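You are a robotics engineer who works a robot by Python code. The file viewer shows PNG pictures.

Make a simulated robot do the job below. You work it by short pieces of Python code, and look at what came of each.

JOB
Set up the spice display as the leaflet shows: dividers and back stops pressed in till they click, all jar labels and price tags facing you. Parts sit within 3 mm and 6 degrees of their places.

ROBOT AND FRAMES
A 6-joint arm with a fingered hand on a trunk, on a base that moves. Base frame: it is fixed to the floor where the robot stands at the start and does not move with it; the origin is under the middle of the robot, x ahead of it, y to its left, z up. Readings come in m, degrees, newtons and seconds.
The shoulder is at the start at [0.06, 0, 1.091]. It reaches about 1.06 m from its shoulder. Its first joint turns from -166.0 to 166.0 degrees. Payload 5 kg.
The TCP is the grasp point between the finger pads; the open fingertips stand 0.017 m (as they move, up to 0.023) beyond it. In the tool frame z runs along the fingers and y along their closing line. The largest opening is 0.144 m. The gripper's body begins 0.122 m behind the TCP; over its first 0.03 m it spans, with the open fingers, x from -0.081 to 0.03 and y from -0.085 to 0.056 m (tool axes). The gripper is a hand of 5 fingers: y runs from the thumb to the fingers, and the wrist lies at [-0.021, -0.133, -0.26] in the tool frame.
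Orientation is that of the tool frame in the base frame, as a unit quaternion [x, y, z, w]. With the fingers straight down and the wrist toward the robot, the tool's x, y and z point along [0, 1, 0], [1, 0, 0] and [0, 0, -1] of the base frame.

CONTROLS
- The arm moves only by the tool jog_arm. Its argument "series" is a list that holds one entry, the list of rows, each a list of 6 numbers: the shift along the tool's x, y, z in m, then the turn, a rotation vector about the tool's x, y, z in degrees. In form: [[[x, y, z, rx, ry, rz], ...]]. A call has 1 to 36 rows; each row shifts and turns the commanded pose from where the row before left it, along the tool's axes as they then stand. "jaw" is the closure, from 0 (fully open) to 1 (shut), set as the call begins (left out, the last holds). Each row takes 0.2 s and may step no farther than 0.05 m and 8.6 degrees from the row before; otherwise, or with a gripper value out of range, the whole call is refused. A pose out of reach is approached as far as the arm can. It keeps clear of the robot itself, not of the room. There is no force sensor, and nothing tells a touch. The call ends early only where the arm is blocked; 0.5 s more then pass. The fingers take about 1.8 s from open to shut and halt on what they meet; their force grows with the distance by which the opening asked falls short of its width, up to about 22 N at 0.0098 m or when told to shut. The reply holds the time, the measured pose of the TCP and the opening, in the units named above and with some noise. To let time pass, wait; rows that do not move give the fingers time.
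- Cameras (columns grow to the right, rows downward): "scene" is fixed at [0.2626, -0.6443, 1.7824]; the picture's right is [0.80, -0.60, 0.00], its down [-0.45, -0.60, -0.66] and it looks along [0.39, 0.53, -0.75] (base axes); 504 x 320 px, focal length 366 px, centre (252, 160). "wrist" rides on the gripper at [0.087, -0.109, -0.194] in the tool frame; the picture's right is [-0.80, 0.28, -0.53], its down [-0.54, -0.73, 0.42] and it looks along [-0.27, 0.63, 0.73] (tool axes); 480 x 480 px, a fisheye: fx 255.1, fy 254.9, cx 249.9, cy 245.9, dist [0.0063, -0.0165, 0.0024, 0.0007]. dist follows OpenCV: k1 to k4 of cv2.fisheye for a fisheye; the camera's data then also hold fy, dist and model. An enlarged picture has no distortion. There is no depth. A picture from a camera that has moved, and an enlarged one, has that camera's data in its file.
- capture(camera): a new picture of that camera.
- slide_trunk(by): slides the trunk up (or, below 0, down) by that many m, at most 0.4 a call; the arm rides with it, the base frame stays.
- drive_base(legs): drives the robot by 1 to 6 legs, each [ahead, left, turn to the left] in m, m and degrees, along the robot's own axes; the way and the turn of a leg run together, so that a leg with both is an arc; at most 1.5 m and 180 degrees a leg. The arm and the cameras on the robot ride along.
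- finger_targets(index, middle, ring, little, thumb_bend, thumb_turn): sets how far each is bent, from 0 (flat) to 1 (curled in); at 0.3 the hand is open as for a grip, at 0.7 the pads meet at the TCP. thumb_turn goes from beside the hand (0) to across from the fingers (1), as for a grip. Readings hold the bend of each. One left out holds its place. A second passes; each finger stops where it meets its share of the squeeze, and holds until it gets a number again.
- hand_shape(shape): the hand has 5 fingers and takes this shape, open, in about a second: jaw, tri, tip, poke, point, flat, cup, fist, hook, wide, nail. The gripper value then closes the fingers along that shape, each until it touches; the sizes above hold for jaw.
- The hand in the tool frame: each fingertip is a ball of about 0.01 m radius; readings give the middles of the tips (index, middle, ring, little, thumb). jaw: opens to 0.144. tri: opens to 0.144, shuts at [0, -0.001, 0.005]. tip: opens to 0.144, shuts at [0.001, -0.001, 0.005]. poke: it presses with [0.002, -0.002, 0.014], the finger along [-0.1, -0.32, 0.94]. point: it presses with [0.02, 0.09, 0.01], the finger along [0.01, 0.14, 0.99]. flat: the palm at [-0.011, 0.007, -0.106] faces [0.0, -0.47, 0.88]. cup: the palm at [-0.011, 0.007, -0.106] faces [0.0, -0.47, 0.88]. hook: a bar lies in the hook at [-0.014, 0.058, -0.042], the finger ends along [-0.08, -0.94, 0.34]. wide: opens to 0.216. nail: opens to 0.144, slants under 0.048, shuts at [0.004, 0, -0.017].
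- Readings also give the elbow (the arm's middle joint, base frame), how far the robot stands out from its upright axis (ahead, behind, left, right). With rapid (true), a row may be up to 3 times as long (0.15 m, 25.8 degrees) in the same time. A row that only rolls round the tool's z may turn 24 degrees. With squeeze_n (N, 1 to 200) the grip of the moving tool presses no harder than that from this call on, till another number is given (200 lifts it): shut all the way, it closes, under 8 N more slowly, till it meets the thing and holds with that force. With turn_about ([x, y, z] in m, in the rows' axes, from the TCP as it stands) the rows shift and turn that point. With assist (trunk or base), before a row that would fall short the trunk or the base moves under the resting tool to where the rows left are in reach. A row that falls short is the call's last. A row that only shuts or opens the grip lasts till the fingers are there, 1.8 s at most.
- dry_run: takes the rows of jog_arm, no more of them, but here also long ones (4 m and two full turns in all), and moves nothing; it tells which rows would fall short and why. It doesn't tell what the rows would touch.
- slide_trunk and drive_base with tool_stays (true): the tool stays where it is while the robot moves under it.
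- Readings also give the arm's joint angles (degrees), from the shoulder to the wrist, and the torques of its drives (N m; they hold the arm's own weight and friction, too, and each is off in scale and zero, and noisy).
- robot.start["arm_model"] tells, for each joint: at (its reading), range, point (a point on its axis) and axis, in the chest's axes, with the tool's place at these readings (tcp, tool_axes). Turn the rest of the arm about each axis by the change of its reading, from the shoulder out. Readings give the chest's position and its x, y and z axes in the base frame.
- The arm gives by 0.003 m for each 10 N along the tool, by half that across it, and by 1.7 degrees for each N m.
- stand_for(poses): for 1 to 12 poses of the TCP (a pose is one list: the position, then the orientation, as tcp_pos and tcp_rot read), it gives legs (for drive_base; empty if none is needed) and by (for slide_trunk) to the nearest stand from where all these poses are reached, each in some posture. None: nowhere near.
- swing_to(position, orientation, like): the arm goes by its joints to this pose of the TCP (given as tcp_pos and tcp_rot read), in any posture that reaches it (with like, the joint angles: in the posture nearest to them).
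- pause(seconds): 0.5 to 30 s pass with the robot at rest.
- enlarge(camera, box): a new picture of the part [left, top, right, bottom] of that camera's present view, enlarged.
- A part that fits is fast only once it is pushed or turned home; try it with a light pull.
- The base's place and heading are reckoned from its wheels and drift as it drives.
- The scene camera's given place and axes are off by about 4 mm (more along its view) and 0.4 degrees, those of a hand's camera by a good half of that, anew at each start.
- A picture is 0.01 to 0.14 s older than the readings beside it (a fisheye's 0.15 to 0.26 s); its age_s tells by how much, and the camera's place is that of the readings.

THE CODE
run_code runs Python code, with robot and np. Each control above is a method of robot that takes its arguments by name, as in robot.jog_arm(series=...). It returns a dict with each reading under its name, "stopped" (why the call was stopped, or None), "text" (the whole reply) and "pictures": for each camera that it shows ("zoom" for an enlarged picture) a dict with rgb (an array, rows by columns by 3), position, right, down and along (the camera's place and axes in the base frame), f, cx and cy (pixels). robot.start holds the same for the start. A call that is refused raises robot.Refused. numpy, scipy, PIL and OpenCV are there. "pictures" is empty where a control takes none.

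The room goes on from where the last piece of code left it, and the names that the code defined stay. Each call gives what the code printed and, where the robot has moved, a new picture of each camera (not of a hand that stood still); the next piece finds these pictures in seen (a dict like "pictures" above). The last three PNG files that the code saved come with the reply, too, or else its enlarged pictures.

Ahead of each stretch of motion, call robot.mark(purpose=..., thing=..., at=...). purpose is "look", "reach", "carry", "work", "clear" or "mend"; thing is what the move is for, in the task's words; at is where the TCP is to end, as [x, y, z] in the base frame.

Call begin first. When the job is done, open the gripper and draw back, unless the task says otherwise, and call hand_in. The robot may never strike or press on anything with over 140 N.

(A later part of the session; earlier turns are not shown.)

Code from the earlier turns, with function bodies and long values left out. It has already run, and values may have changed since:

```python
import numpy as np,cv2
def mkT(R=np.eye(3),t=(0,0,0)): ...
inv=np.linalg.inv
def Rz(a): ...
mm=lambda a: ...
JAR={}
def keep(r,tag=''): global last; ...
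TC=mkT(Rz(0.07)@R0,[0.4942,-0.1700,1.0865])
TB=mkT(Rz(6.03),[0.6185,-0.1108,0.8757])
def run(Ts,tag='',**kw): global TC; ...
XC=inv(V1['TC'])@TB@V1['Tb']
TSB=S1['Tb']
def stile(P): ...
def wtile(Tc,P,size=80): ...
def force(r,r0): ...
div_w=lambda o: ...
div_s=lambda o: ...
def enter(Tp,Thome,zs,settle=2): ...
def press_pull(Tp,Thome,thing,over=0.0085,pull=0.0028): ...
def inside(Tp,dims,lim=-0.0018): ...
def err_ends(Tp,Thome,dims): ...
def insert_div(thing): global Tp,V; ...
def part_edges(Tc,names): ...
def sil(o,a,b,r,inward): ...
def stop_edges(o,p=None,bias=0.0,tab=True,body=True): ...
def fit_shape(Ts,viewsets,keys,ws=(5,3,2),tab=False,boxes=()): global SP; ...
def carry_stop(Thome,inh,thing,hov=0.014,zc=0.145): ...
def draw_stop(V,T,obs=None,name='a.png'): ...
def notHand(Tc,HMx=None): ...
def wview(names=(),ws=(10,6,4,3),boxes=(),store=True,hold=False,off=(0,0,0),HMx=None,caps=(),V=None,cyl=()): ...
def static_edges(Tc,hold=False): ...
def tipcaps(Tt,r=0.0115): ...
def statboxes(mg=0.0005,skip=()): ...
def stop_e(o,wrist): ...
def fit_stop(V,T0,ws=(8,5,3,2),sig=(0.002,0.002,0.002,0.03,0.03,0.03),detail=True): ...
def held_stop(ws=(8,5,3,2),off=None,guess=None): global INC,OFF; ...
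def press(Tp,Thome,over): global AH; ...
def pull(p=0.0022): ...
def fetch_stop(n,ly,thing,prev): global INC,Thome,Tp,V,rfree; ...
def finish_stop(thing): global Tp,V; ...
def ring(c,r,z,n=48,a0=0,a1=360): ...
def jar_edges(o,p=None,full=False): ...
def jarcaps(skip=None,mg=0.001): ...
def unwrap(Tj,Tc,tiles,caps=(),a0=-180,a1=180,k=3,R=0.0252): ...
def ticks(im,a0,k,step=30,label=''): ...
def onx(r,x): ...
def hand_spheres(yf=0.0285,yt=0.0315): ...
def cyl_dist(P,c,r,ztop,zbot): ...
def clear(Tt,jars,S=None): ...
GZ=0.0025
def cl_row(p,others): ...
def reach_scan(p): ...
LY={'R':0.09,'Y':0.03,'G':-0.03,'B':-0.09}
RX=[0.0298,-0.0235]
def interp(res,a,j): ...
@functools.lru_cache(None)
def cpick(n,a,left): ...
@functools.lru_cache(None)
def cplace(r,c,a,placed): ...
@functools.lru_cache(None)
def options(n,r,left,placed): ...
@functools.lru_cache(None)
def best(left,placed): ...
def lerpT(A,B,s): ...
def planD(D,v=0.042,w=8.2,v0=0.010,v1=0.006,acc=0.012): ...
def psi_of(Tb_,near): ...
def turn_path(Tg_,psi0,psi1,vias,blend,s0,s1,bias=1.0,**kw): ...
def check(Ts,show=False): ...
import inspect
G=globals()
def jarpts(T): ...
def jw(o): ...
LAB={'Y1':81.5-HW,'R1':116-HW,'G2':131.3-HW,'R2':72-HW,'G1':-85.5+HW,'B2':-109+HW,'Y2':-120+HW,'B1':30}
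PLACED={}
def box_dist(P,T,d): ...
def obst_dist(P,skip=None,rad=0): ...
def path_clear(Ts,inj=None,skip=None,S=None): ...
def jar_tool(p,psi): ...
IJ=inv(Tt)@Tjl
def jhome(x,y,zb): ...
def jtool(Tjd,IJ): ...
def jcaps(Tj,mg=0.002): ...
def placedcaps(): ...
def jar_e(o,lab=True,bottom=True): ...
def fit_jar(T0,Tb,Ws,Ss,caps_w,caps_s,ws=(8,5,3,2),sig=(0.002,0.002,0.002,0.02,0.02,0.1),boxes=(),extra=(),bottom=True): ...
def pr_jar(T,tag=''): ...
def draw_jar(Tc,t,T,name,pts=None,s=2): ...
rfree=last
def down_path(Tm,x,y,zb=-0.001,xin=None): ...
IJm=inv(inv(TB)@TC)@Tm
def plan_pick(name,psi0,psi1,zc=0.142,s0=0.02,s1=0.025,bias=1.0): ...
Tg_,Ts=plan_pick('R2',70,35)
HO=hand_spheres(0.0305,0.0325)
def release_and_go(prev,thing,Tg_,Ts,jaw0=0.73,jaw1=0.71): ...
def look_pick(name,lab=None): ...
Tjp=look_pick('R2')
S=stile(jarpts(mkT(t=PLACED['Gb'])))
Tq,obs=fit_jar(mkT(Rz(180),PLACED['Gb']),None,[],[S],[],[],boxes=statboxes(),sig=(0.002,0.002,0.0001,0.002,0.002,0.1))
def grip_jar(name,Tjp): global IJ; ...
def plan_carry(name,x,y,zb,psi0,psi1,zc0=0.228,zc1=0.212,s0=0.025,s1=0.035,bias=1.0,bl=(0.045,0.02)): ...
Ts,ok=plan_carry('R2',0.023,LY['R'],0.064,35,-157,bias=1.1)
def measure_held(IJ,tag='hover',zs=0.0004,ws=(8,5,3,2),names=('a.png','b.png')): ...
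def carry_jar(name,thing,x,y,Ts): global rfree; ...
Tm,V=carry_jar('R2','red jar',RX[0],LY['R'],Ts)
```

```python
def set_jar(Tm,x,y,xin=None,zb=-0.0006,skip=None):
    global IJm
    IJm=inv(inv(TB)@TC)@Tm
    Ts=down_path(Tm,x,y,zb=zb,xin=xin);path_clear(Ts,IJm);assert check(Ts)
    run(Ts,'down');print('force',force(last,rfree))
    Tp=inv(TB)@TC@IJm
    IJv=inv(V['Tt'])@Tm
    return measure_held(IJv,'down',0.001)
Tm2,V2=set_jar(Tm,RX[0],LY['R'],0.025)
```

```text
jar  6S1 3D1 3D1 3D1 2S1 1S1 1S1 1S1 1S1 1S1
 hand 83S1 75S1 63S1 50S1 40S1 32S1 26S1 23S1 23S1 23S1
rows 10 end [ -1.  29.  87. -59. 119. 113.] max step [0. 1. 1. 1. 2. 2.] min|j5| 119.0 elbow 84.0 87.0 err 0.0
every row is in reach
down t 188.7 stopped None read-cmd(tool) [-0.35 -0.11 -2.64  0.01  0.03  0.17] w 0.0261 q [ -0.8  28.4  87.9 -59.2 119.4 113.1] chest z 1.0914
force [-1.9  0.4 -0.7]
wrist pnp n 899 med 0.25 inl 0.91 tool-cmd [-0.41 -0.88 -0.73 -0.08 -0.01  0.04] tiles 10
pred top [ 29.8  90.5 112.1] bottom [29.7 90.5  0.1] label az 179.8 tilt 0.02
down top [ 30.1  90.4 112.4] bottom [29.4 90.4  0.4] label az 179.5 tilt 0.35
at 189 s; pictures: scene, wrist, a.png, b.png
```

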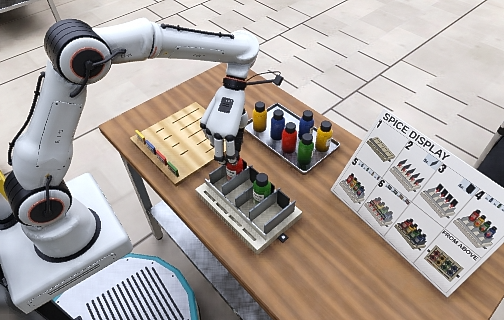

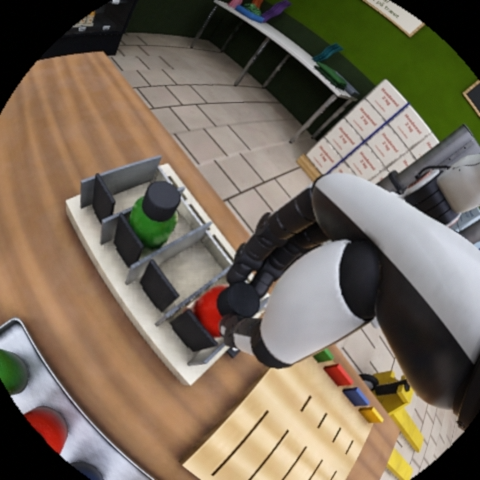

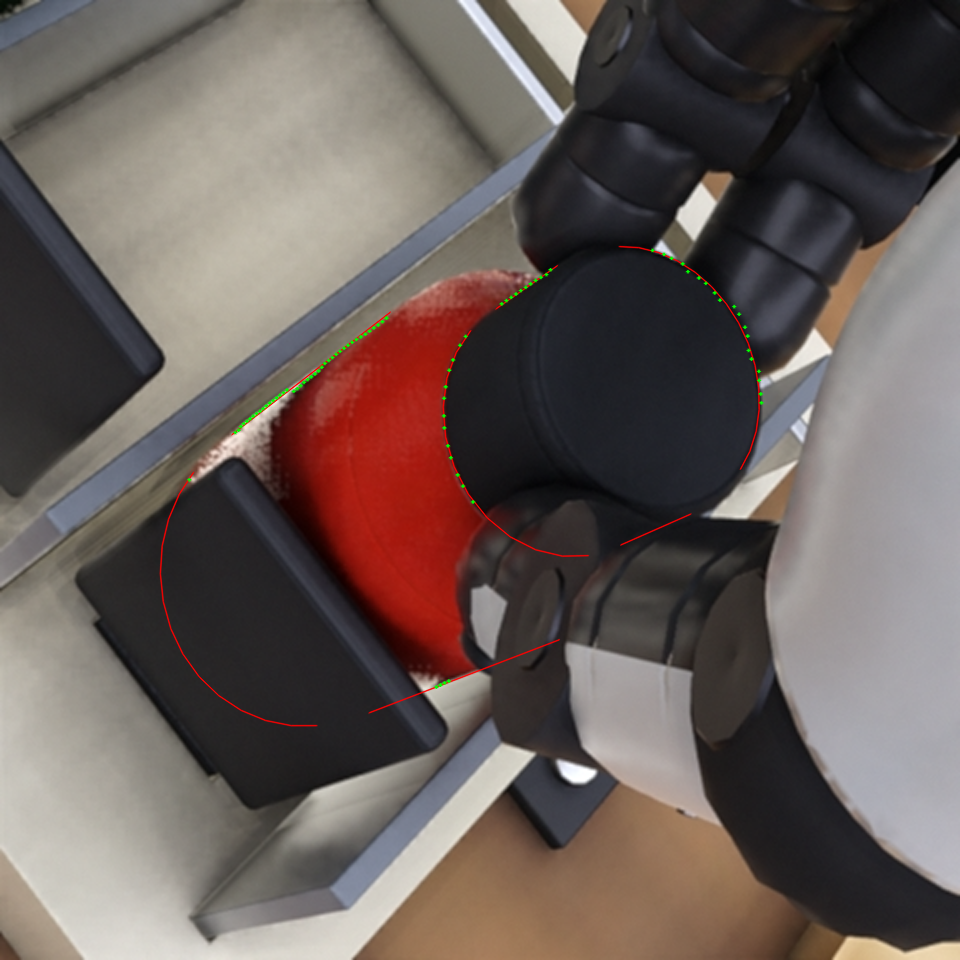

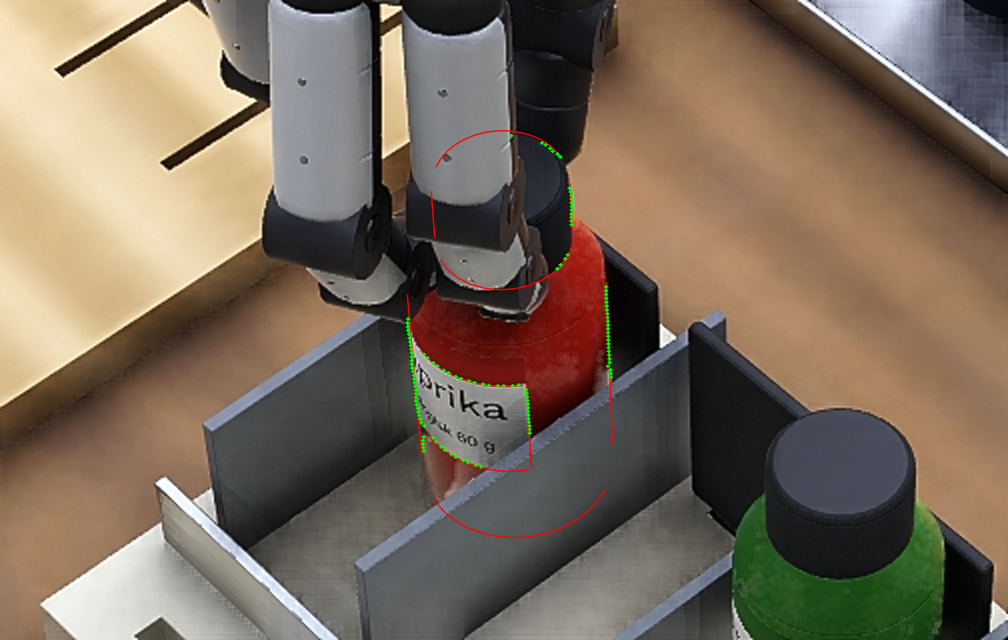

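```python
PLACED['Rb']=np.array([0.030,0.0904,0.112])
INJ=mkT(t=(0.0005,0.0005,-GZ))
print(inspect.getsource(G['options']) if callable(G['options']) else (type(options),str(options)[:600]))
print(str(best)[:800])
Tg_,Ts=plan_pick('Y1',-157,50,s0=0.022,s1=0.02)
ok=check(Ts,True);path_clear(Ts,None,'Y1',HO)
```

```text
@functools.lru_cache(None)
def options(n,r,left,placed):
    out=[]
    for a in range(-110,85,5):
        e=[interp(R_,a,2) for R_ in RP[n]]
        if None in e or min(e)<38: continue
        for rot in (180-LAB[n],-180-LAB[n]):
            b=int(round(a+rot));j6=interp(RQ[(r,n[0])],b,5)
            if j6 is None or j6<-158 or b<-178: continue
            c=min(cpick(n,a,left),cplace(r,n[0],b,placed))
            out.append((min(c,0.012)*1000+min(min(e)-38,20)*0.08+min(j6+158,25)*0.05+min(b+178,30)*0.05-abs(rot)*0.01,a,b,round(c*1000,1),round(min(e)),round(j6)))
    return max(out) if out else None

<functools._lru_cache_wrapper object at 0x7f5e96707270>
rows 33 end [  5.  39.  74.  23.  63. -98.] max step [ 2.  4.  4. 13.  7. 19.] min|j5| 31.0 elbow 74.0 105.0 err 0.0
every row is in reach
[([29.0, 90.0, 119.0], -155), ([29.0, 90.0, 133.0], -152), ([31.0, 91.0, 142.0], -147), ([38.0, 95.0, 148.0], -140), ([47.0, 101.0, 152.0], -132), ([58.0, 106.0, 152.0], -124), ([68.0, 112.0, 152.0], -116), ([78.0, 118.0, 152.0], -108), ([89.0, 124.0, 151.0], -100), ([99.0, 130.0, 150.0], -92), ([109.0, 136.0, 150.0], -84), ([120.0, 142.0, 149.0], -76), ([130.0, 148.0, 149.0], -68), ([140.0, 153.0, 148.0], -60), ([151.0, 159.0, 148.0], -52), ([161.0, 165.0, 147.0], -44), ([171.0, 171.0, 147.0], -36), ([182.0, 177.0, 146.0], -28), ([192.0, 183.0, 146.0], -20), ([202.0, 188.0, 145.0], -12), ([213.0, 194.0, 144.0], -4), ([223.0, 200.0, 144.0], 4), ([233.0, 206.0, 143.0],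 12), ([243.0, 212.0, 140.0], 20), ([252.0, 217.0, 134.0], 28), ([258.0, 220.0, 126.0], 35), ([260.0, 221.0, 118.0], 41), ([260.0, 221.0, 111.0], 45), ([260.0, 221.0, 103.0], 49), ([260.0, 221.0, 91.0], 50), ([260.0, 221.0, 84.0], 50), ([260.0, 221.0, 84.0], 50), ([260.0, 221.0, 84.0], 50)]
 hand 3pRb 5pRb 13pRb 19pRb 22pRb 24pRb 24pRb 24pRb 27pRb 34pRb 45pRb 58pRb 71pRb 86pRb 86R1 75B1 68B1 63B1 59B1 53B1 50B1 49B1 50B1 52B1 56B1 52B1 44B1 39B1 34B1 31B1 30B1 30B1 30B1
at 189 s; pictures: scene, wrist
```

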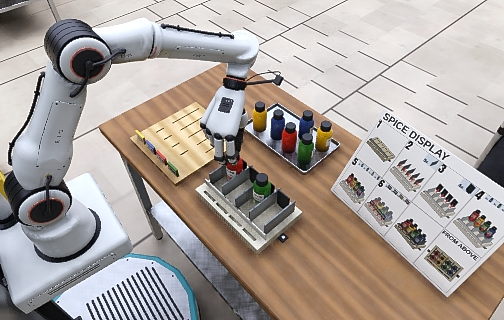

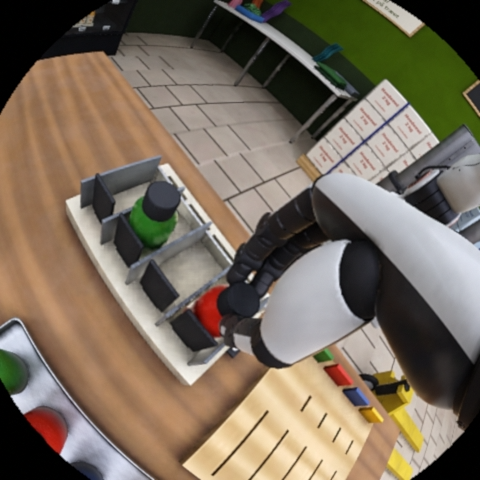

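```python
def check_placed(key,name='b.png'):
    T0_=mkT(Rz(180),PLACED[key]);S=stile(jarpts(T0_));cp=sum([jcaps(mkT(t=p),0.001) for k,p in PLACED.items() if k!=key],[])
    Tq,obs=fit_jar(T0_,None,[],[S],[],cp,boxes=statboxes(),sig=(0.002,0.002,0.0001,0.002,0.002,0.1));pr_jar(Tq,'placed '+key);draw_jar(TSB,S,Tq,name,obs[0]['m']);return Tq
Tg_,Ts=plan_pick('Y1',-157,40,s0=0.022,s1=0.02)
assert check(Ts);path_clear(Ts,None,'Y1',HO)
release_and_go('red jar','yellow jar',Tg_,Ts,0.72,None)
Tjp=look_pick('Y1');check_placed('Rb')
```

```text
rows 32 end [  4.  36.  80.  26.  53. -87.] max step [ 2.  3.  4. 12.  6. 18.] min|j5| 31.0 elbow 79.0 104.0 err 0.0
every row is in reach
 hand 3pRb 5pRb 13pRb 19pRb 22pRb 24pRb 24pRb 24pRb 28pRb 36pRb 48pRb 61pRb 75pRb 89R1 82B1 72B1 64B1 60B1 56B1 50B1 48B1 48B1 49B1 52B1 55B1 49B1 44B1 40B1 37B1 35B1 35B1 35B1
open t 190.2 stopped None read-cmd(tool) [ 0.11 -0.3  -2.24  0.01  0.03  0.17] w 0.0421 q [ -0.7  28.5  87.8 -59.2 119.4 113.1] chest z 1.0914
  released: width 0.0421 [[0.0121, 0.0297, 0.0063], [-0.0132, 0.0299, 0.0056], [-0.0349, -0.0099, -0.0816], [-0.0519, -0.0112, -0.0915], [0.0007, -0.0318, 0.0039]]
reach t 196.8 stopped None read-cmd(tool) [-0.36 -2.11 -0.38  0.22 -0.12  0.27] w 0.0421 q [  3.7  35.2  80.5  25.5  53.  -87.1] chest z 1.0914
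Y1 top [260.3 222.3  86.5] bottom [260.3 222.2 -25.5] label az 19.0 tilt 0.06
  in tool [ 0.6  1.3 -2.5]
placed Rb top [ 30.   90.2 112. ] bottom [30.  90.4 -0. ] label az 179.6 tilt 0.09
at 197 s; pictures: scene, wrist, a.png, b.png
```

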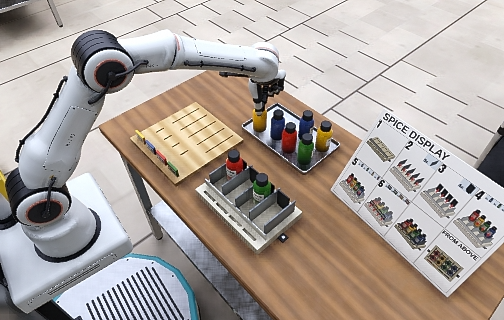

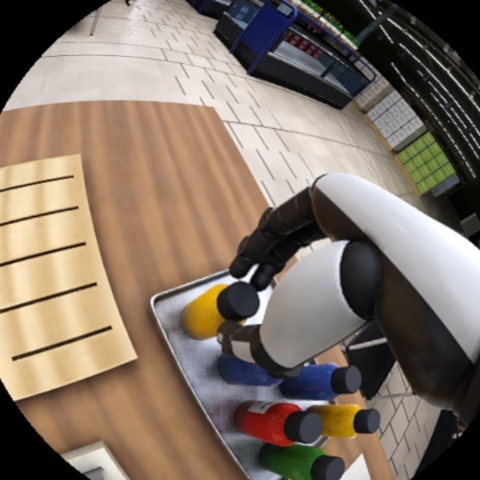

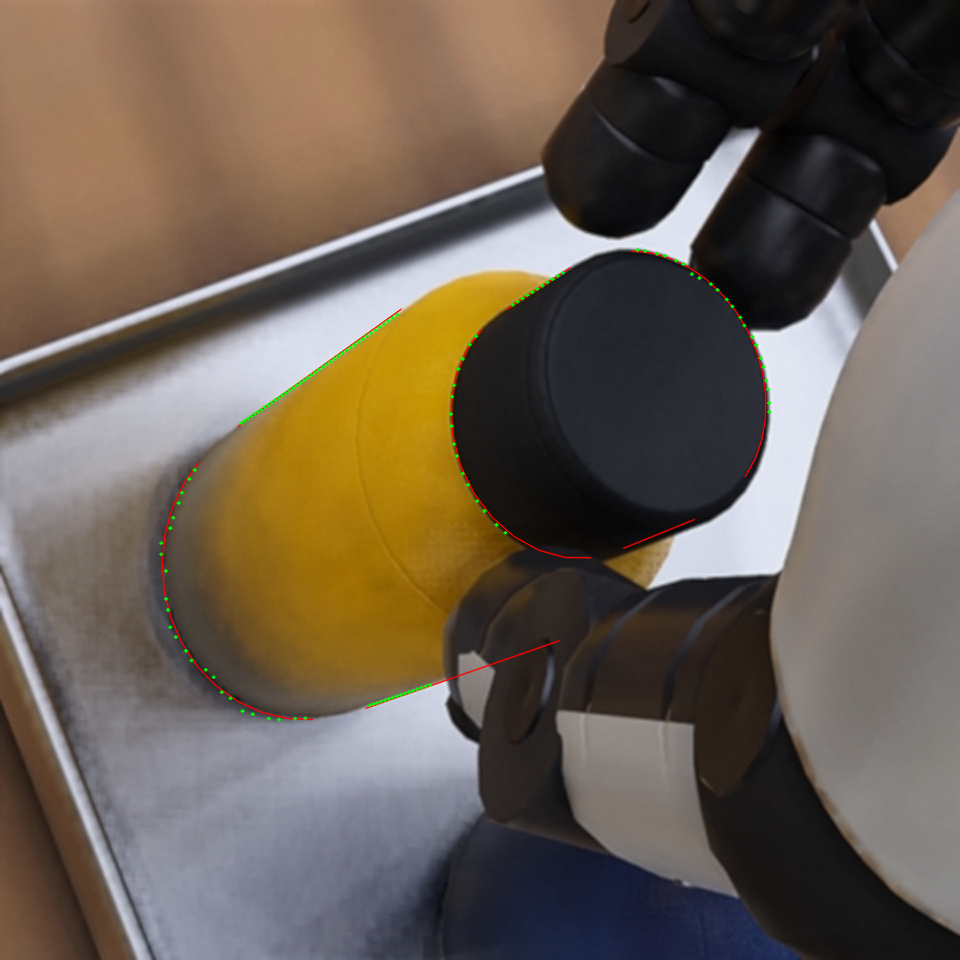

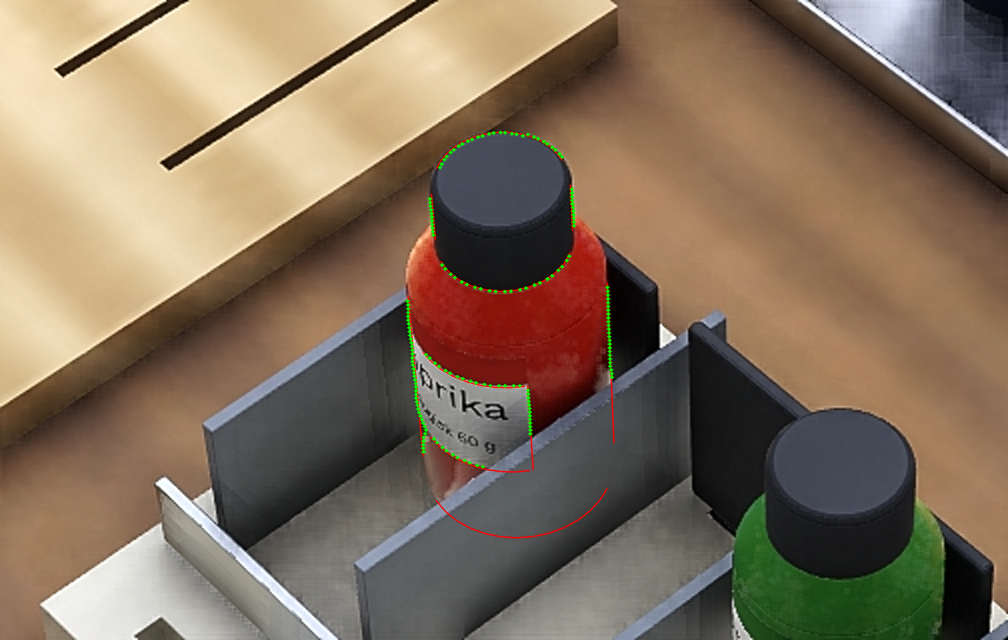

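```python
def setaz(T,az):
    a=np.degrees(np.arctan2(T[1,0],T[0,0]));return T@mkT(Rz(az-a))
def plan_carry(name,x,y,zb,psi0,psi1,zc0=0.228,zc1=0.212,s0=0.025,s1=0.035,bias=1.0,bl=(0.045,0.02),via=None,blv=0.06):
    Th_=jtool(jhome(x,y,zb),IJ);p0=(inv(TB)@TC)[:3,3];p1=(inv(TB)@Th_)[:3,3]
    vs=[np.r_[p0[:2],zc0]]+([np.array(via)] if via is not None else [])+[np.r_[p1[:2],zc1]]
    Ts=turn_path(Th_,psi0,psi1,vs,[(0.025,0.03)]+([blv] if via is not None else [])+[bl],s0,s1,bias=bias)
    Ts=Ts+[Ts[-1]]*2;ok=check(Ts,True);path_clear(Ts,IJ,name);return Ts,ok
T=grip_jar('Y1',setaz(Tjp,LAB['Y1']));IJ=inv(inv(TB)@TC)@setaz(T,LAB['Y1']+1)
Ts,ok=plan_carry('Y1',0.023,LY['Y'],0.064,40,-162,bias=1.15,zc0=0.215,via=(0.125,0.03,0.215),zc1=0.21,blv=0.05)
```

```text
close t 198.3 stopped None read-cmd(tool) [-0.36 -2.11  0.02  0.24 -0.38  0.42] w 0.0269 q [  3.7  35.2  80.6  25.5  53.  -87.1] chest z 1.0913
   [[0.0139, 0.0204, 0.0049], [-0.0129, 0.0211, 0.0056], [-0.0353, -0.0096, -0.0863], [-0.051, -0.0094, -0.0949], [0.0004, -0.0245, 0.0041]]
gripped top [260.2 222.1  86.5] bottom [261.  221.4 -25.5] label az 21.5 tilt 0.51
  in tool [ 0.5  1.1 -2.5]
rows 33 end [  7.  28.  79. -67. 133. 102.] max step [ 2.  3.  4. 11.  6. 17.] min|j5| 40.0 elbow 67.0 86.0 err 0.0
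every row is in reach
[([260.0, 221.0, 95.0], 40), ([260.0, 221.0, 112.0], 37), ([260.0, 221.0, 123.0], 32), ([260.0, 221.0, 135.0], 25), ([260.0, 221.0, 150.0], 17), ([260.0, 221.0, 164.0], 9), ([260.0, 221.0, 179.0], 1), ([260.0, 221.0, 194.0], -7), ([256.0, 216.0, 207.0], -15), ([249.0, 205.0, 214.0], -23), ([240.0, 193.0, 215.0], -31), ([231.0, 181.0, 215.0], -39), ([222.0, 168.0, 215.0], -47), ([214.0, 156.0, 215.0], -55), ([204.0, 143.0, 215.0], -63), ([195.0, 130.0, 215.0], -71), ([186.0, 117.0, 215.0], -79), ([177.0, 103.0, 215.0], -87), ([167.0, 90.0, 215.0], -95), ([158.0, 76.0, 215.0], -103), ([148.0, 63.0, 215.0], -111), ([135.0, 50.0, 215.0], -119), ([120.0, 41.0, 214.0], -127), ([103.0, 34.0, 214.0], -135), ([85.0, 31.0, 213.0], -143), ([67.0, 30.0, 212.0], -150), ([52.0, 30.0, 210.0], -156), ([36.0, 31.0, 206.0], -161), ([24.0, 31.0, 193.0], -162), ([24.0, 31.0, 181.0], -162), ([24.0, 31.0, 174.0], -162), ([24.0, 31.0, 174.0], -162), ([24.0, 31.0, 174.0], -162)]
 jar  24B1 24B1 24B1 24B1 23B1 23B1 23B1 28B1 29B1 27B1 24B1 23B1 23B1 26B1 31B1 39B1 45R1 47R1 52R1 59R1 68R1 61S2 50S2 40S2 35S2 27pGb 22pGb 17pGb 11pGb 8S2 8S2 8S2 8S2
 hand 36B1 39B1 45B1 54B1 63B1 70B1 80B1 91B1 102B1 110B1 113B1 113B1 113B1 113B1 116B1 118R1 118R1 121R1 126R1 129pRb 123pRb 117pGb 107pGb 99pGb 91pGb 87pGb 85pGb 82pGb 73pGb 61pGb 55pGb 55pGb 55pGb
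at 198 s; pictures: scene, wrist, a.png
```

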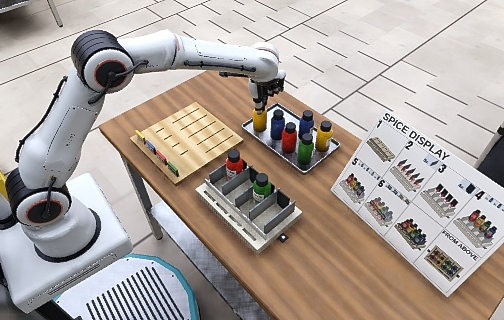

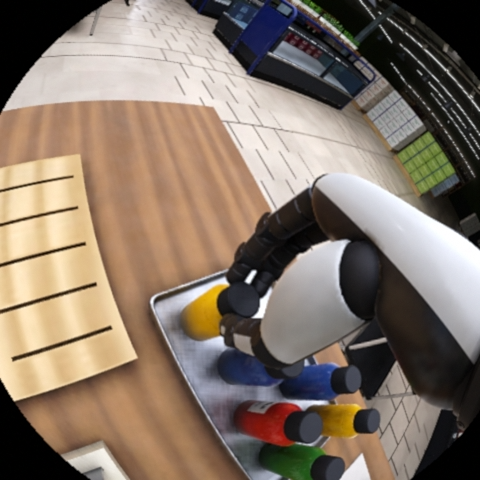

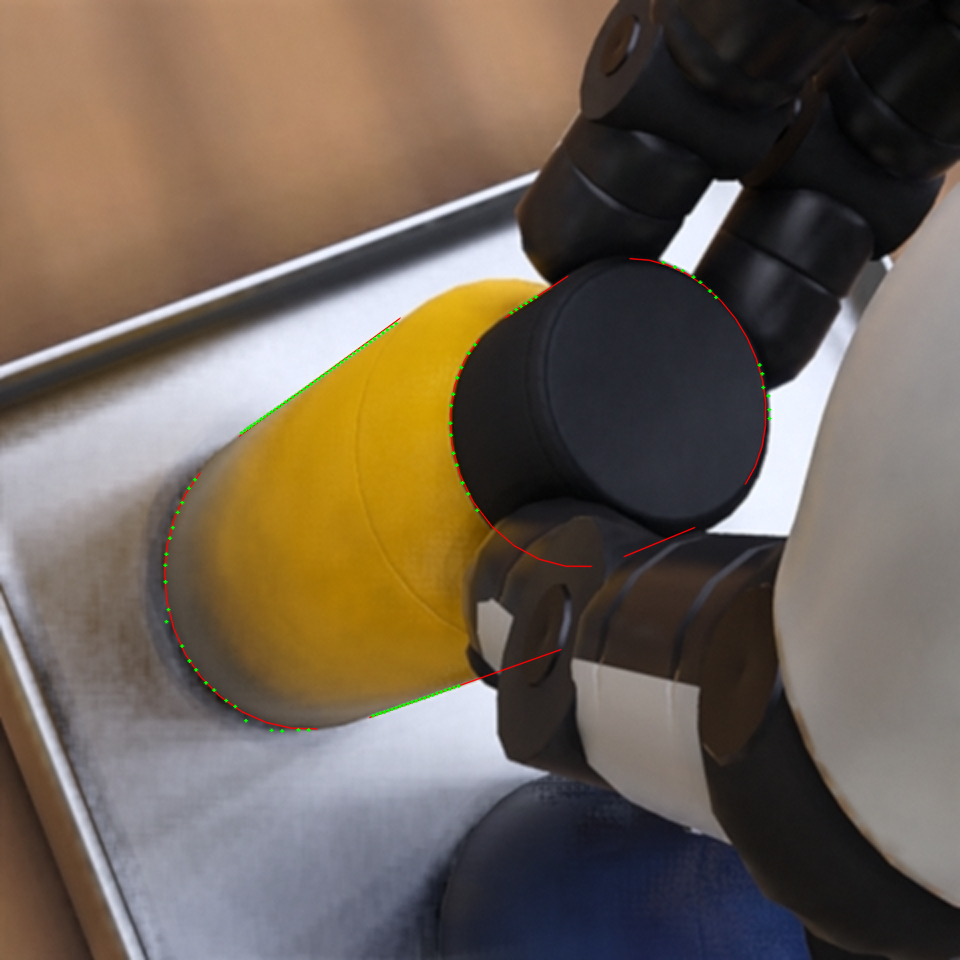

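```python
IJ=inv(inv(TB)@TC)@setaz(T,LAB['Y1']-1)
Ts,ok=plan_carry('Y1',0.023,LY['Y'],0.064,40,-160,bias=1.15,zc0=0.215,via=(0.125,0.03,0.215),zc1=0.21,blv=0.05);assert ok
Tm,V=carry_jar('Y1','yellow jar',RX[0],LY['Y'],Ts)
```

```text
rows 33 end [  6.  27.  80. -67. 131. 101.] max step [ 2.  3.  4. 11.  6. 16.] min|j5| 40.0 elbow 68.0 86.0 err 0.0
every row is in reach
[([260.0, 221.0, 95.0], 40), ([260.0, 221.0, 112.0], 38), ([260.0, 221.0, 123.0], 32), ([260.0, 221.0, 135.0], 26), ([260.0, 221.0, 150.0], 18), ([260.0, 221.0, 164.0], 10), ([260.0, 221.0, 179.0], 2), ([260.0, 221.0, 194.0], -6), ([256.0, 216.0, 207.0], -14), ([249.0, 206.0, 214.0], -22), ([240.0, 193.0, 215.0], -30), ([231.0, 181.0, 215.0], -38), ([222.0, 168.0, 215.0], -46), ([213.0, 155.0, 215.0], -54), ([204.0, 143.0, 215.0], -62), ([195.0, 130.0, 215.0], -70), ([186.0, 116.0, 215.0], -78), ([177.0, 103.0, 215.0], -86), ([167.0, 90.0, 215.0], -94), ([158.0, 76.0, 215.0], -102), ([147.0, 62.0, 215.0], -110), ([135.0, 50.0, 215.0], -118), ([120.0, 40.0, 214.0], -126), ([103.0, 34.0, 214.0], -134), ([84.0, 31.0, 213.0], -142), ([67.0, 30.0, 212.0], -148), ([51.0, 31.0, 210.0], -154), ([36.0, 31.0, 206.0], -159), ([24.0, 31.0, 193.0], -160), ([24.0, 31.0, 180.0], -160), ([24.0, 31.0, 174.0], -160), ([24.0, 31.0, 174.0], -160), ([24.0, 31.0, 174.0], -160)]
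 jar  24B1 24B1 24B1 24B1 23B1 23B1 23B1 28B1 29B1 27B1 24B1 23B1 23B1 25B1 31B1 39B1 45R1 47R1 52R1 59R1 69R1 61S2 50S2 39S2 35S2 27pGb 21pGb 16pGb 11pGb 8S2 8S2 8S2 8S2
 hand 36B1 39B1 45B1 54B1 63B1 70B1 80B1 91B1 102B1 110B1 113B1 113B1 113B1 113B1 115B1 118R1 118R1 121R1 126R1 129pRb 123pRb 117pGb 107pGb 98pGb 91pGb 87pGb 85pGb 82pGb 72pGb 60pGb 54pGb 54pGb 54pGb
carry t 205.1 stopped None read-cmd(tool) [ 0.13  1.78 -0.1  -0.17  0.01  0.18] w 0.0263 q [  6.3  27.   80.4 -67.6 131.6 100.8] chest z 1.0914
   [[0.0135, 0.0208, 0.0062], [-0.0121, 0.0212, 0.0047], [-0.0343, -0.0062, -0.0924], [-0.0519, -0.0088, -0.0995], [0.0004, -0.0245, 0.0041]]
wrist pnp n 1014 med 0.29 inl 0.89 tool-cmd [ 0.59 -0.66  0.76 -0.39 -0.05  0.02] tiles 8
pred top [ 23.8  29.7 175.3] bottom [23.1 29.5 63.3] label az 180.0 tilt 0.39
hover top [ 24.6  29.3 176. ] bottom [24.1 29.7 64. ] label az 180.8 tilt 0.33
at 205 s; pictures: scene, wrist, a.png, b.png
```

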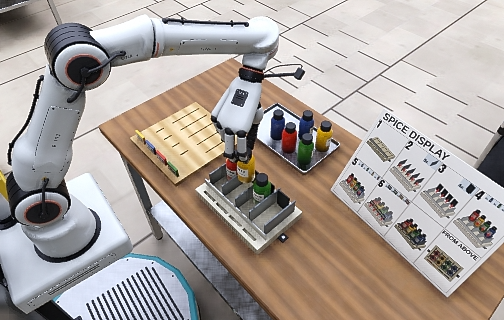

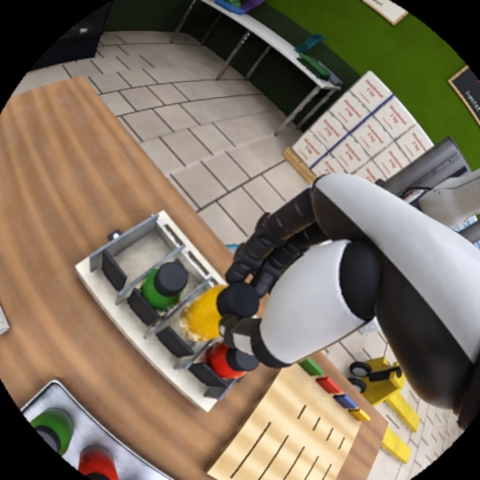

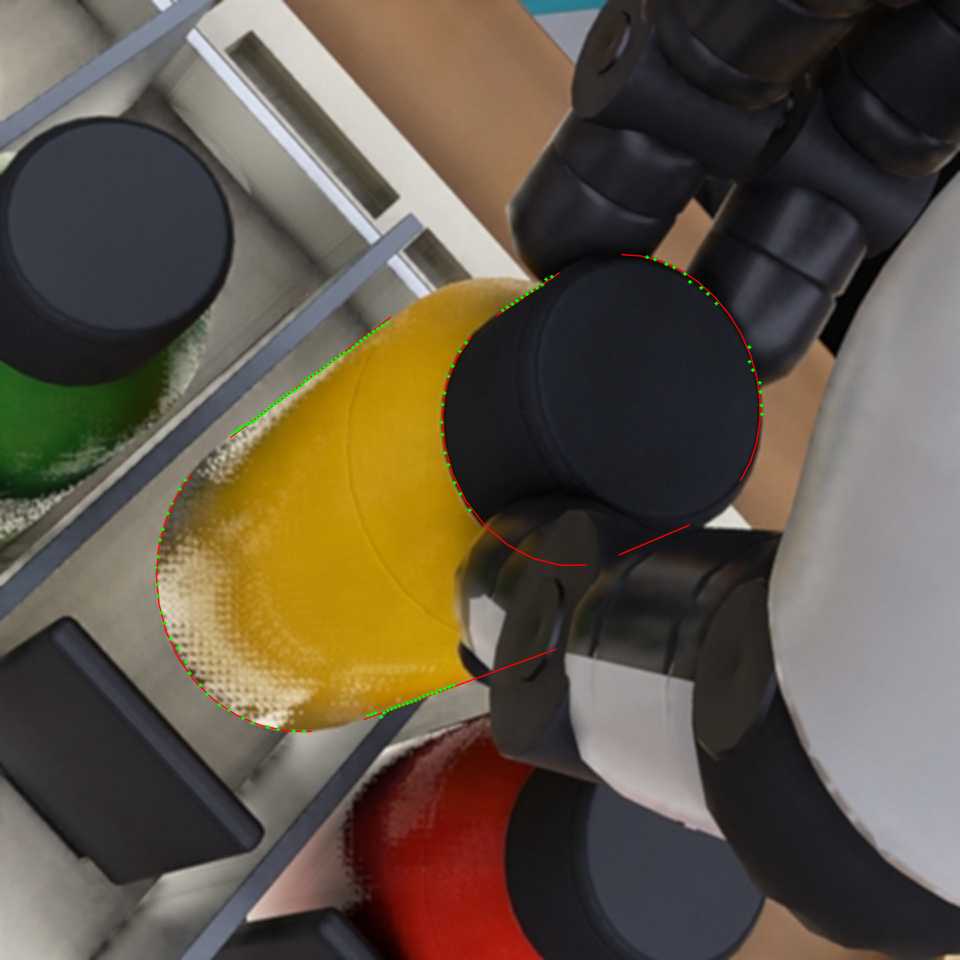

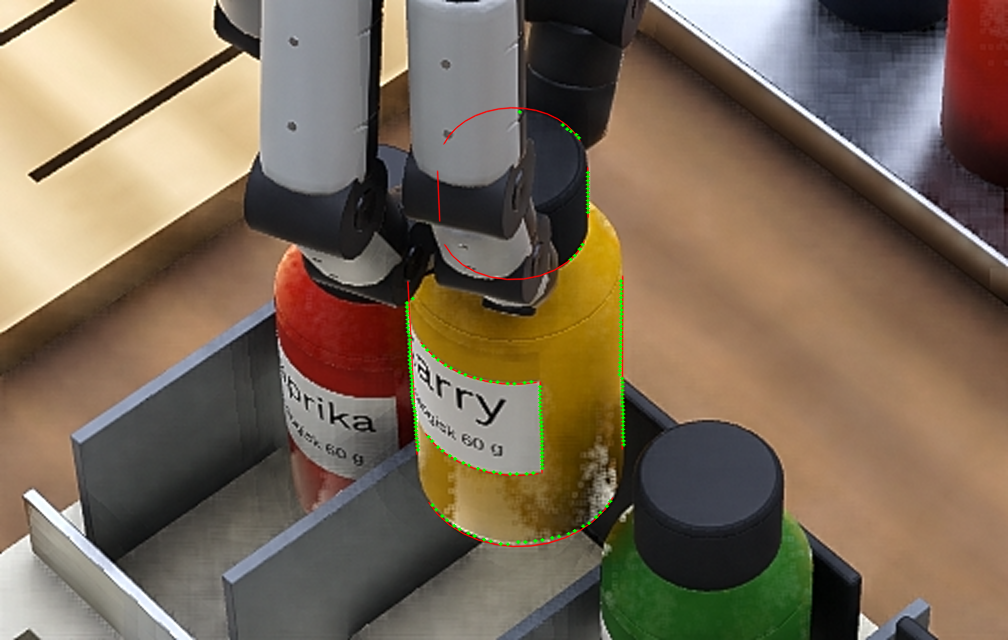

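```python
Tm2,V2=set_jar(Tm,RX[0],LY['Y'],0.025,zb=-0.001)
```

```text
jar  6S2 3D3 3D2 3D2 2S2 1S2 1S2 1S2 1S2 1S2
 hand 50pGb 43pGb 33pGb 25pGb 21pGb 20pGb 20pGb 19pGb 19pGb 19pGb
rows 10 end [  6.  31.  84. -60. 120. 111.] max step [0. 1. 1. 1. 2. 2.] min|j5| 120.0 elbow 80.0 84.0 err 0.0
every row is in reach
down t 207.2 stopped None read-cmd(tool) [ 0.41  1.71 -3.19 -0.35  0.14 -0.19] w 0.0263 q [  6.   30.6  84.1 -59.9 120.2 111.2] chest z 1.0914
force [-1.9  1.2 -3. ]
wrist pnp n 692 med 0.28 inl 0.84 tool-cmd [ 0.02 -0.97 -0.69 -0.36  0.14 -0.3 ] tiles 9
pred top [ 29.9  30.7 112.4] bottom [30.1 30.3  0.4] label az 180.3 tilt 0.19
down top [ 30.   30.6 112.4] bottom [30.  30.1  0.4] label az 179.6 tilt 0.26
at 207 s; pictures: scene, wrist, a.png, b.png
```

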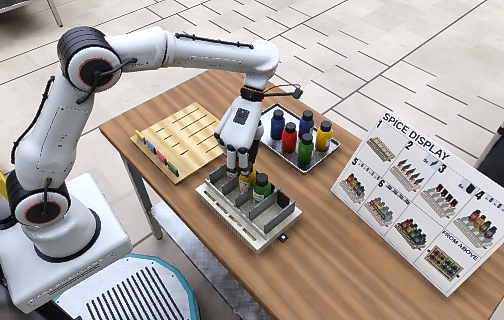

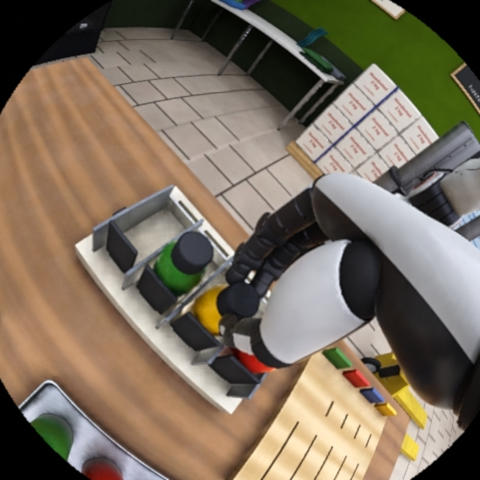

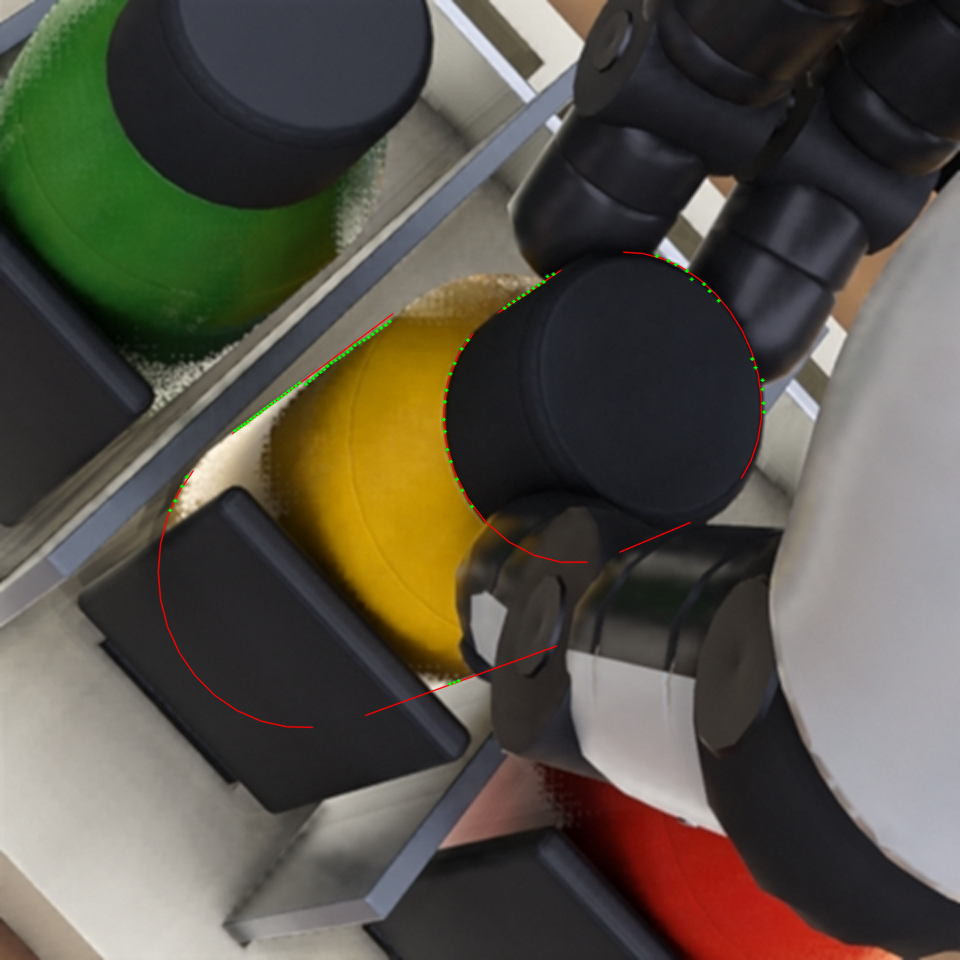

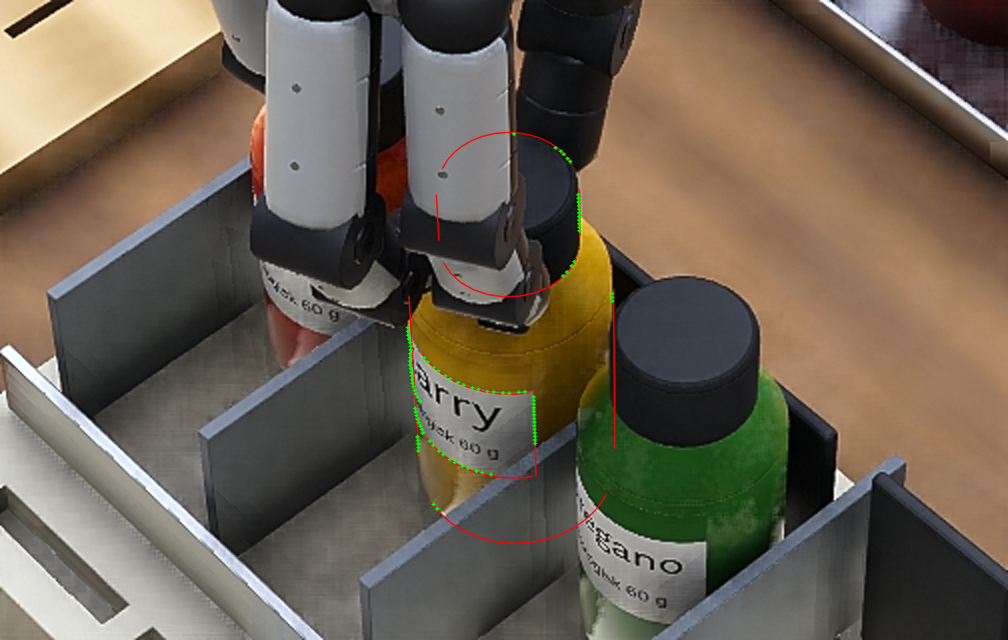

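```python
PLACED['Yb']=np.array([0.030,0.0302,0.112])
LAB['B1']=14
Tg_,Ts=plan_pick('B1',-160,40,s0=0.022,s1=0.025)
assert check(Ts,True);path_clear(Ts,None,'B1',HO)
release_and_go('yellow jar','blue jar',Tg_,Ts,0.72,None)
Tjp=look_pick('B1');check_placed('Yb')
```

```text
rows 32 end [ 10.  41.  71.  23.  61. -92.] max step [ 2.  3.  5. 12.  7. 18.] min|j5| 33.0 elbow 70.0 101.0 err 0.0
every row is in reach
[([29.0, 32.0, 120.0], -161), ([29.0, 32.0, 134.0], -158), ([31.0, 33.0, 143.0], -153), ([39.0, 36.0, 149.0], -146), ([50.0, 42.0, 152.0], -137), ([62.0, 47.0, 152.0], -129), ([73.0, 52.0, 152.0], -121), ([84.0, 58.0, 151.0], -113), ([96.0, 63.0, 151.0], -105), ([107.0, 68.0, 150.0], -97), ([118.0, 74.0, 150.0], -88), ([130.0, 79.0, 149.0], -80), ([141.0, 84.0, 149.0], -72), ([152.0, 90.0, 148.0], -64), ([164.0, 95.0, 148.0], -56), ([175.0, 100.0, 147.0], -48), ([186.0, 106.0, 146.0], -39), ([198.0, 111.0, 146.0], -31), ([209.0, 116.0, 145.0], -23), ([220.0, 122.0, 145.0], -15), ([232.0, 127.0, 144.0], -7), ([243.0, 132.0, 144.0], 1), ([254.0, 138.0, 142.0], 10), ([265.0, 143.0, 138.0], 18), ([272.0, 146.0, 131.0], 25), ([276.0, 148.0, 123.0], 31), ([277.0, 149.0, 115.0], 36), ([277.0, 149.0, 104.0], 40), ([277.0, 149.0, 91.0], 40), ([277.0, 149.0, 84.0], 40), ([277.0, 149.0, 84.0], 40), ([277.0, 149.0, 84.0], 40)]
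 hand 3pYb 6pYb 14pYb 19pYb 22pYb 24pYb 24pYb 24pYb 28pYb 37pYb 49pYb 63pYb 76pRb 78R1 67R1 58R1 52R1 49R1 45R1 43R1 43R1 45R1 50R1 53R1 46R1 38R1 32R1 25R1 21R1 19R1 19R1 19R1
open t 208.7 stopped None read-cmd(tool) [ 1.51  0.93 -0.77 -0.35  0.14 -0.19] w 0.0413 q [  6.1  30.7  84.1 -59.9 120.1 111.2] chest z 1.0914
  released: width 0.0413 [[0.0116, 0.0302, 0.0056], [-0.013, 0.0296, 0.0048], [-0.0349, -0.0092, -0.0812], [-0.0512, -0.0108, -0.089], [0.0001, -0.0326, 0.0044]]
reach t 215.3 stopped None read-cmd(tool) [-2.08 -0.57 -0.03  0.24  0.24  0.17] w 0.0415 q [  9.8  41.4  70.5  22.4  61.3 -92.3] chest z 1.0914
B1 top [277.4 150.   86.5] bottom [277.2 149.6 -25.5] label az 14.1 tilt 0.22
  in tool [ 0.9  0.9 -2.5]
placed Yb top [ 30.3  30.8 112. ] bottom [30.4 30.9  0. ] label az 179.9 tilt 0.07
at 215 s; pictures: scene, wrist, a.png, b.png
```

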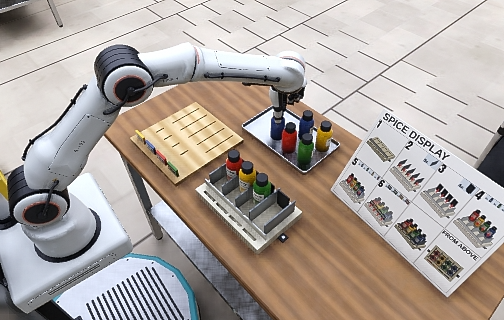

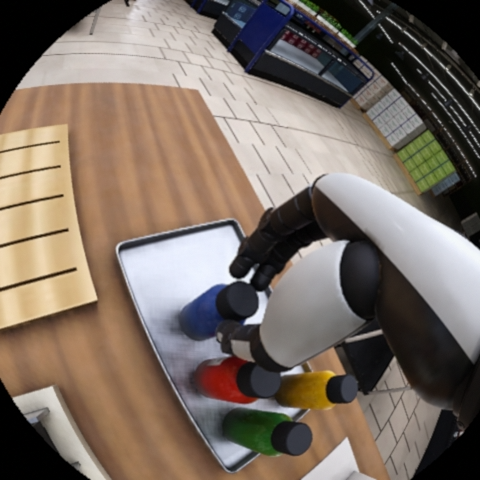

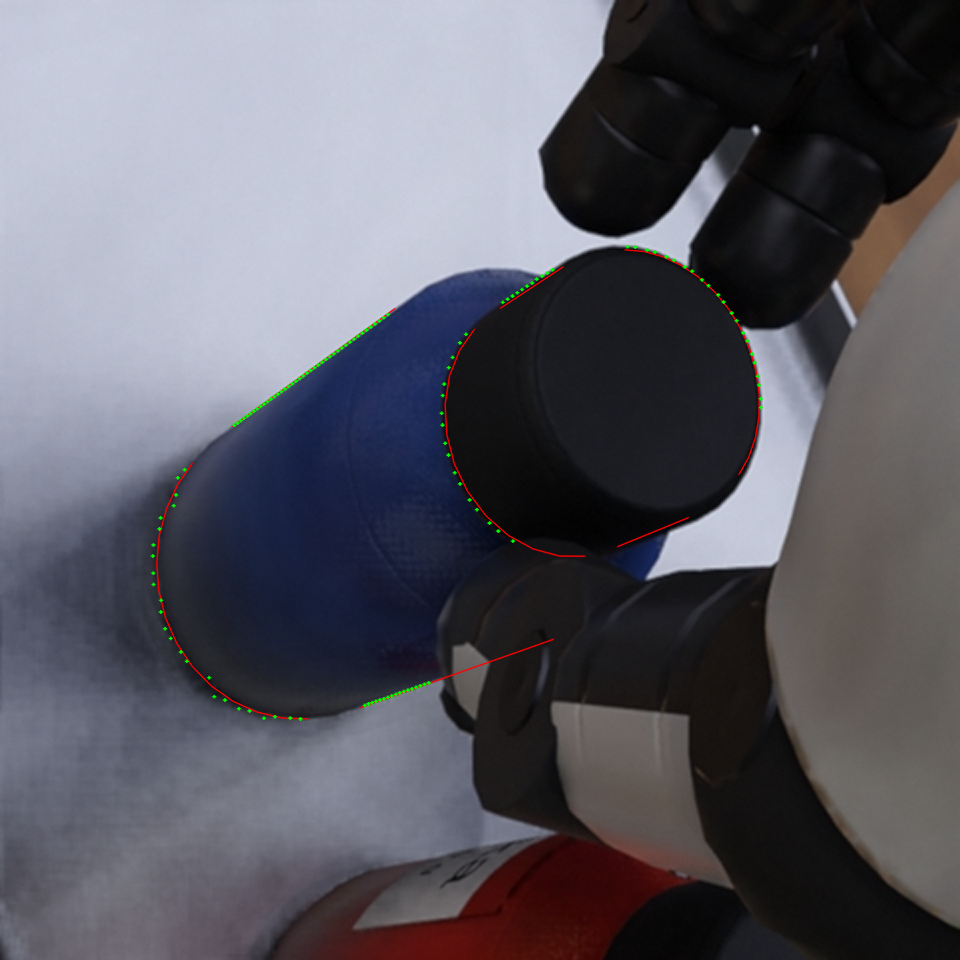

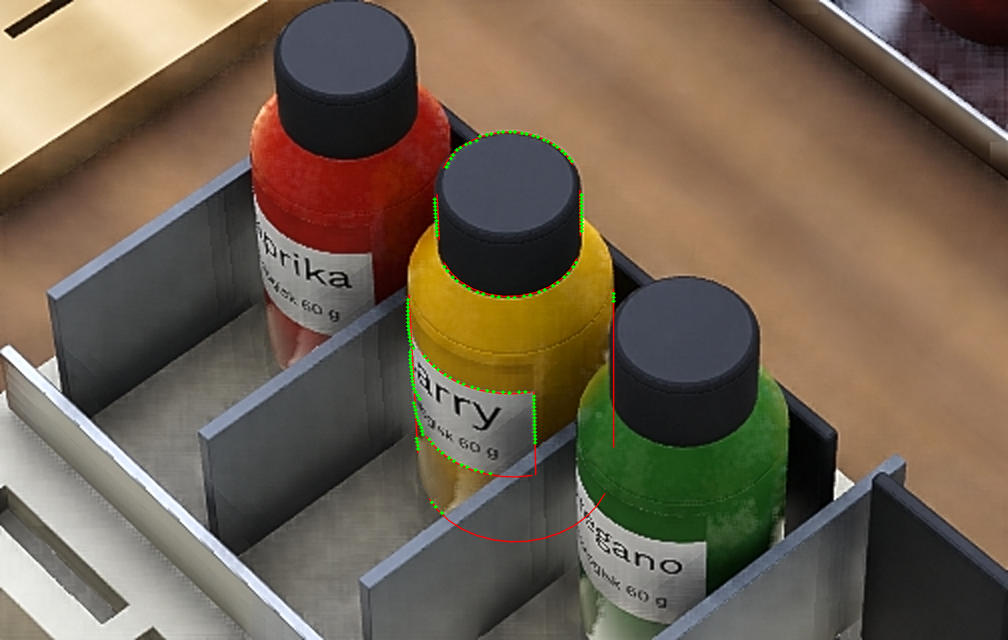

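```python
T=grip_jar('B1',setaz(Tjp,LAB['B1']));IJ=inv(inv(TB)@TC)@setaz(T,LAB['B1'])
Ts,ok=plan_carry('B1',0.023,LY['B'],0.064,40,-154,bias=1.15,zc0=0.228,via=(0.115,-0.085,0.215),zc1=0.21,blv=0.05)
```

```text
close t 216.8 stopped None read-cmd(tool) [-1.94 -0.42 -0.13  0.13  0.28  0.17] w 0.0257 q [  9.9  41.4  70.6  22.5  61.3 -92.3] chest z 1.0914
   [[0.0132, 0.0208, 0.0055], [-0.0122, 0.019, 0.0049], [-0.0355, -0.0094, -0.0838], [-0.051, -0.0101, -0.0919], [0.0002, -0.0273, 0.0038]]
gripped top [276.6 150.   86.5] bottom [275.5 148.8 -25.5] label az 8.4 tilt 0.87
  in tool [ 1.4  0.3 -2.5]
rows 32 end [ 16.  32.  73. -72. 126.  89.] max step [ 2.  3.  4. 10.  6. 15.] min|j5| 45.0 elbow 62.0 82.0 err 0.0
every row is in reach
[([277.0, 149.0, 95.0], 40), ([277.0, 149.0, 112.0], 37), ([277.0, 149.0, 126.0], 32), ([277.0, 149.0, 140.0], 25), ([277.0, 149.0, 157.0], 17), ([277.0, 149.0, 174.0], 9), ([277.0, 149.0, 192.0], 1), ([277.0, 148.0, 209.0], -7), ([271.0, 140.0, 223.0], -15), ([262.0, 126.0, 227.0], -23), ([251.0, 111.0, 226.0], -31), ([241.0, 96.0, 225.0], -39), ([231.0, 82.0, 224.0], -47), ([220.0, 66.0, 223.0], -55), ([210.0, 51.0, 223.0], -63), ([199.0, 36.0, 222.0], -71), ([188.0, 20.0, 221.0], -79), ([177.0, 4.0, 220.0], -87), ([166.0, -12.0, 219.0], -95), ([154.0, -28.0, 218.0], -103), ([143.0, -45.0, 217.0], -111), ([129.0, -61.0, 216.0], -119), ([112.0, -74.0, 215.0], -127), ([92.0, -83.0, 214.0], -135), ([72.0, -87.0, 213.0], -142), ([53.0, -87.0, 211.0], -148), ([35.0, -88.0, 206.0], -153), ([23.0, -89.0, 193.0], -154), ([23.0, -89.0, 181.0], -154), ([23.0, -89.0, 174.0], -154), ([23.0, -89.0, 174.0], -154), ([23.0, -89.0, 174.0], -154)]
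 jar  22R1 23R1 23R1 23R1 23R1 23R1 27R1 32R1 34R1 32R1 30R1 29R1 28R1 27R1 28R1 33R1 38G1 43G1 52G1 64G1 69pGb 59S4 46S4 36S4 29pGb 21pGb 16pGb 11pGb 8S4 8S4 8S4 8S4
 hand 21R1 24R1 33R1 44R1 58R1 75R1 92R1 108B2 121R1 125R1 124R1 123R1 122R1 122R1 122G1 122G1 123G1 127G1 134G1 126pGb 118pGb 112pGb 107pGb 101pGb 97pGb 94pGb 86pGb 72pGb 60pGb 54pGb 54pGb 54pGb
at 217 s; pictures: scene, wrist, a.png
```

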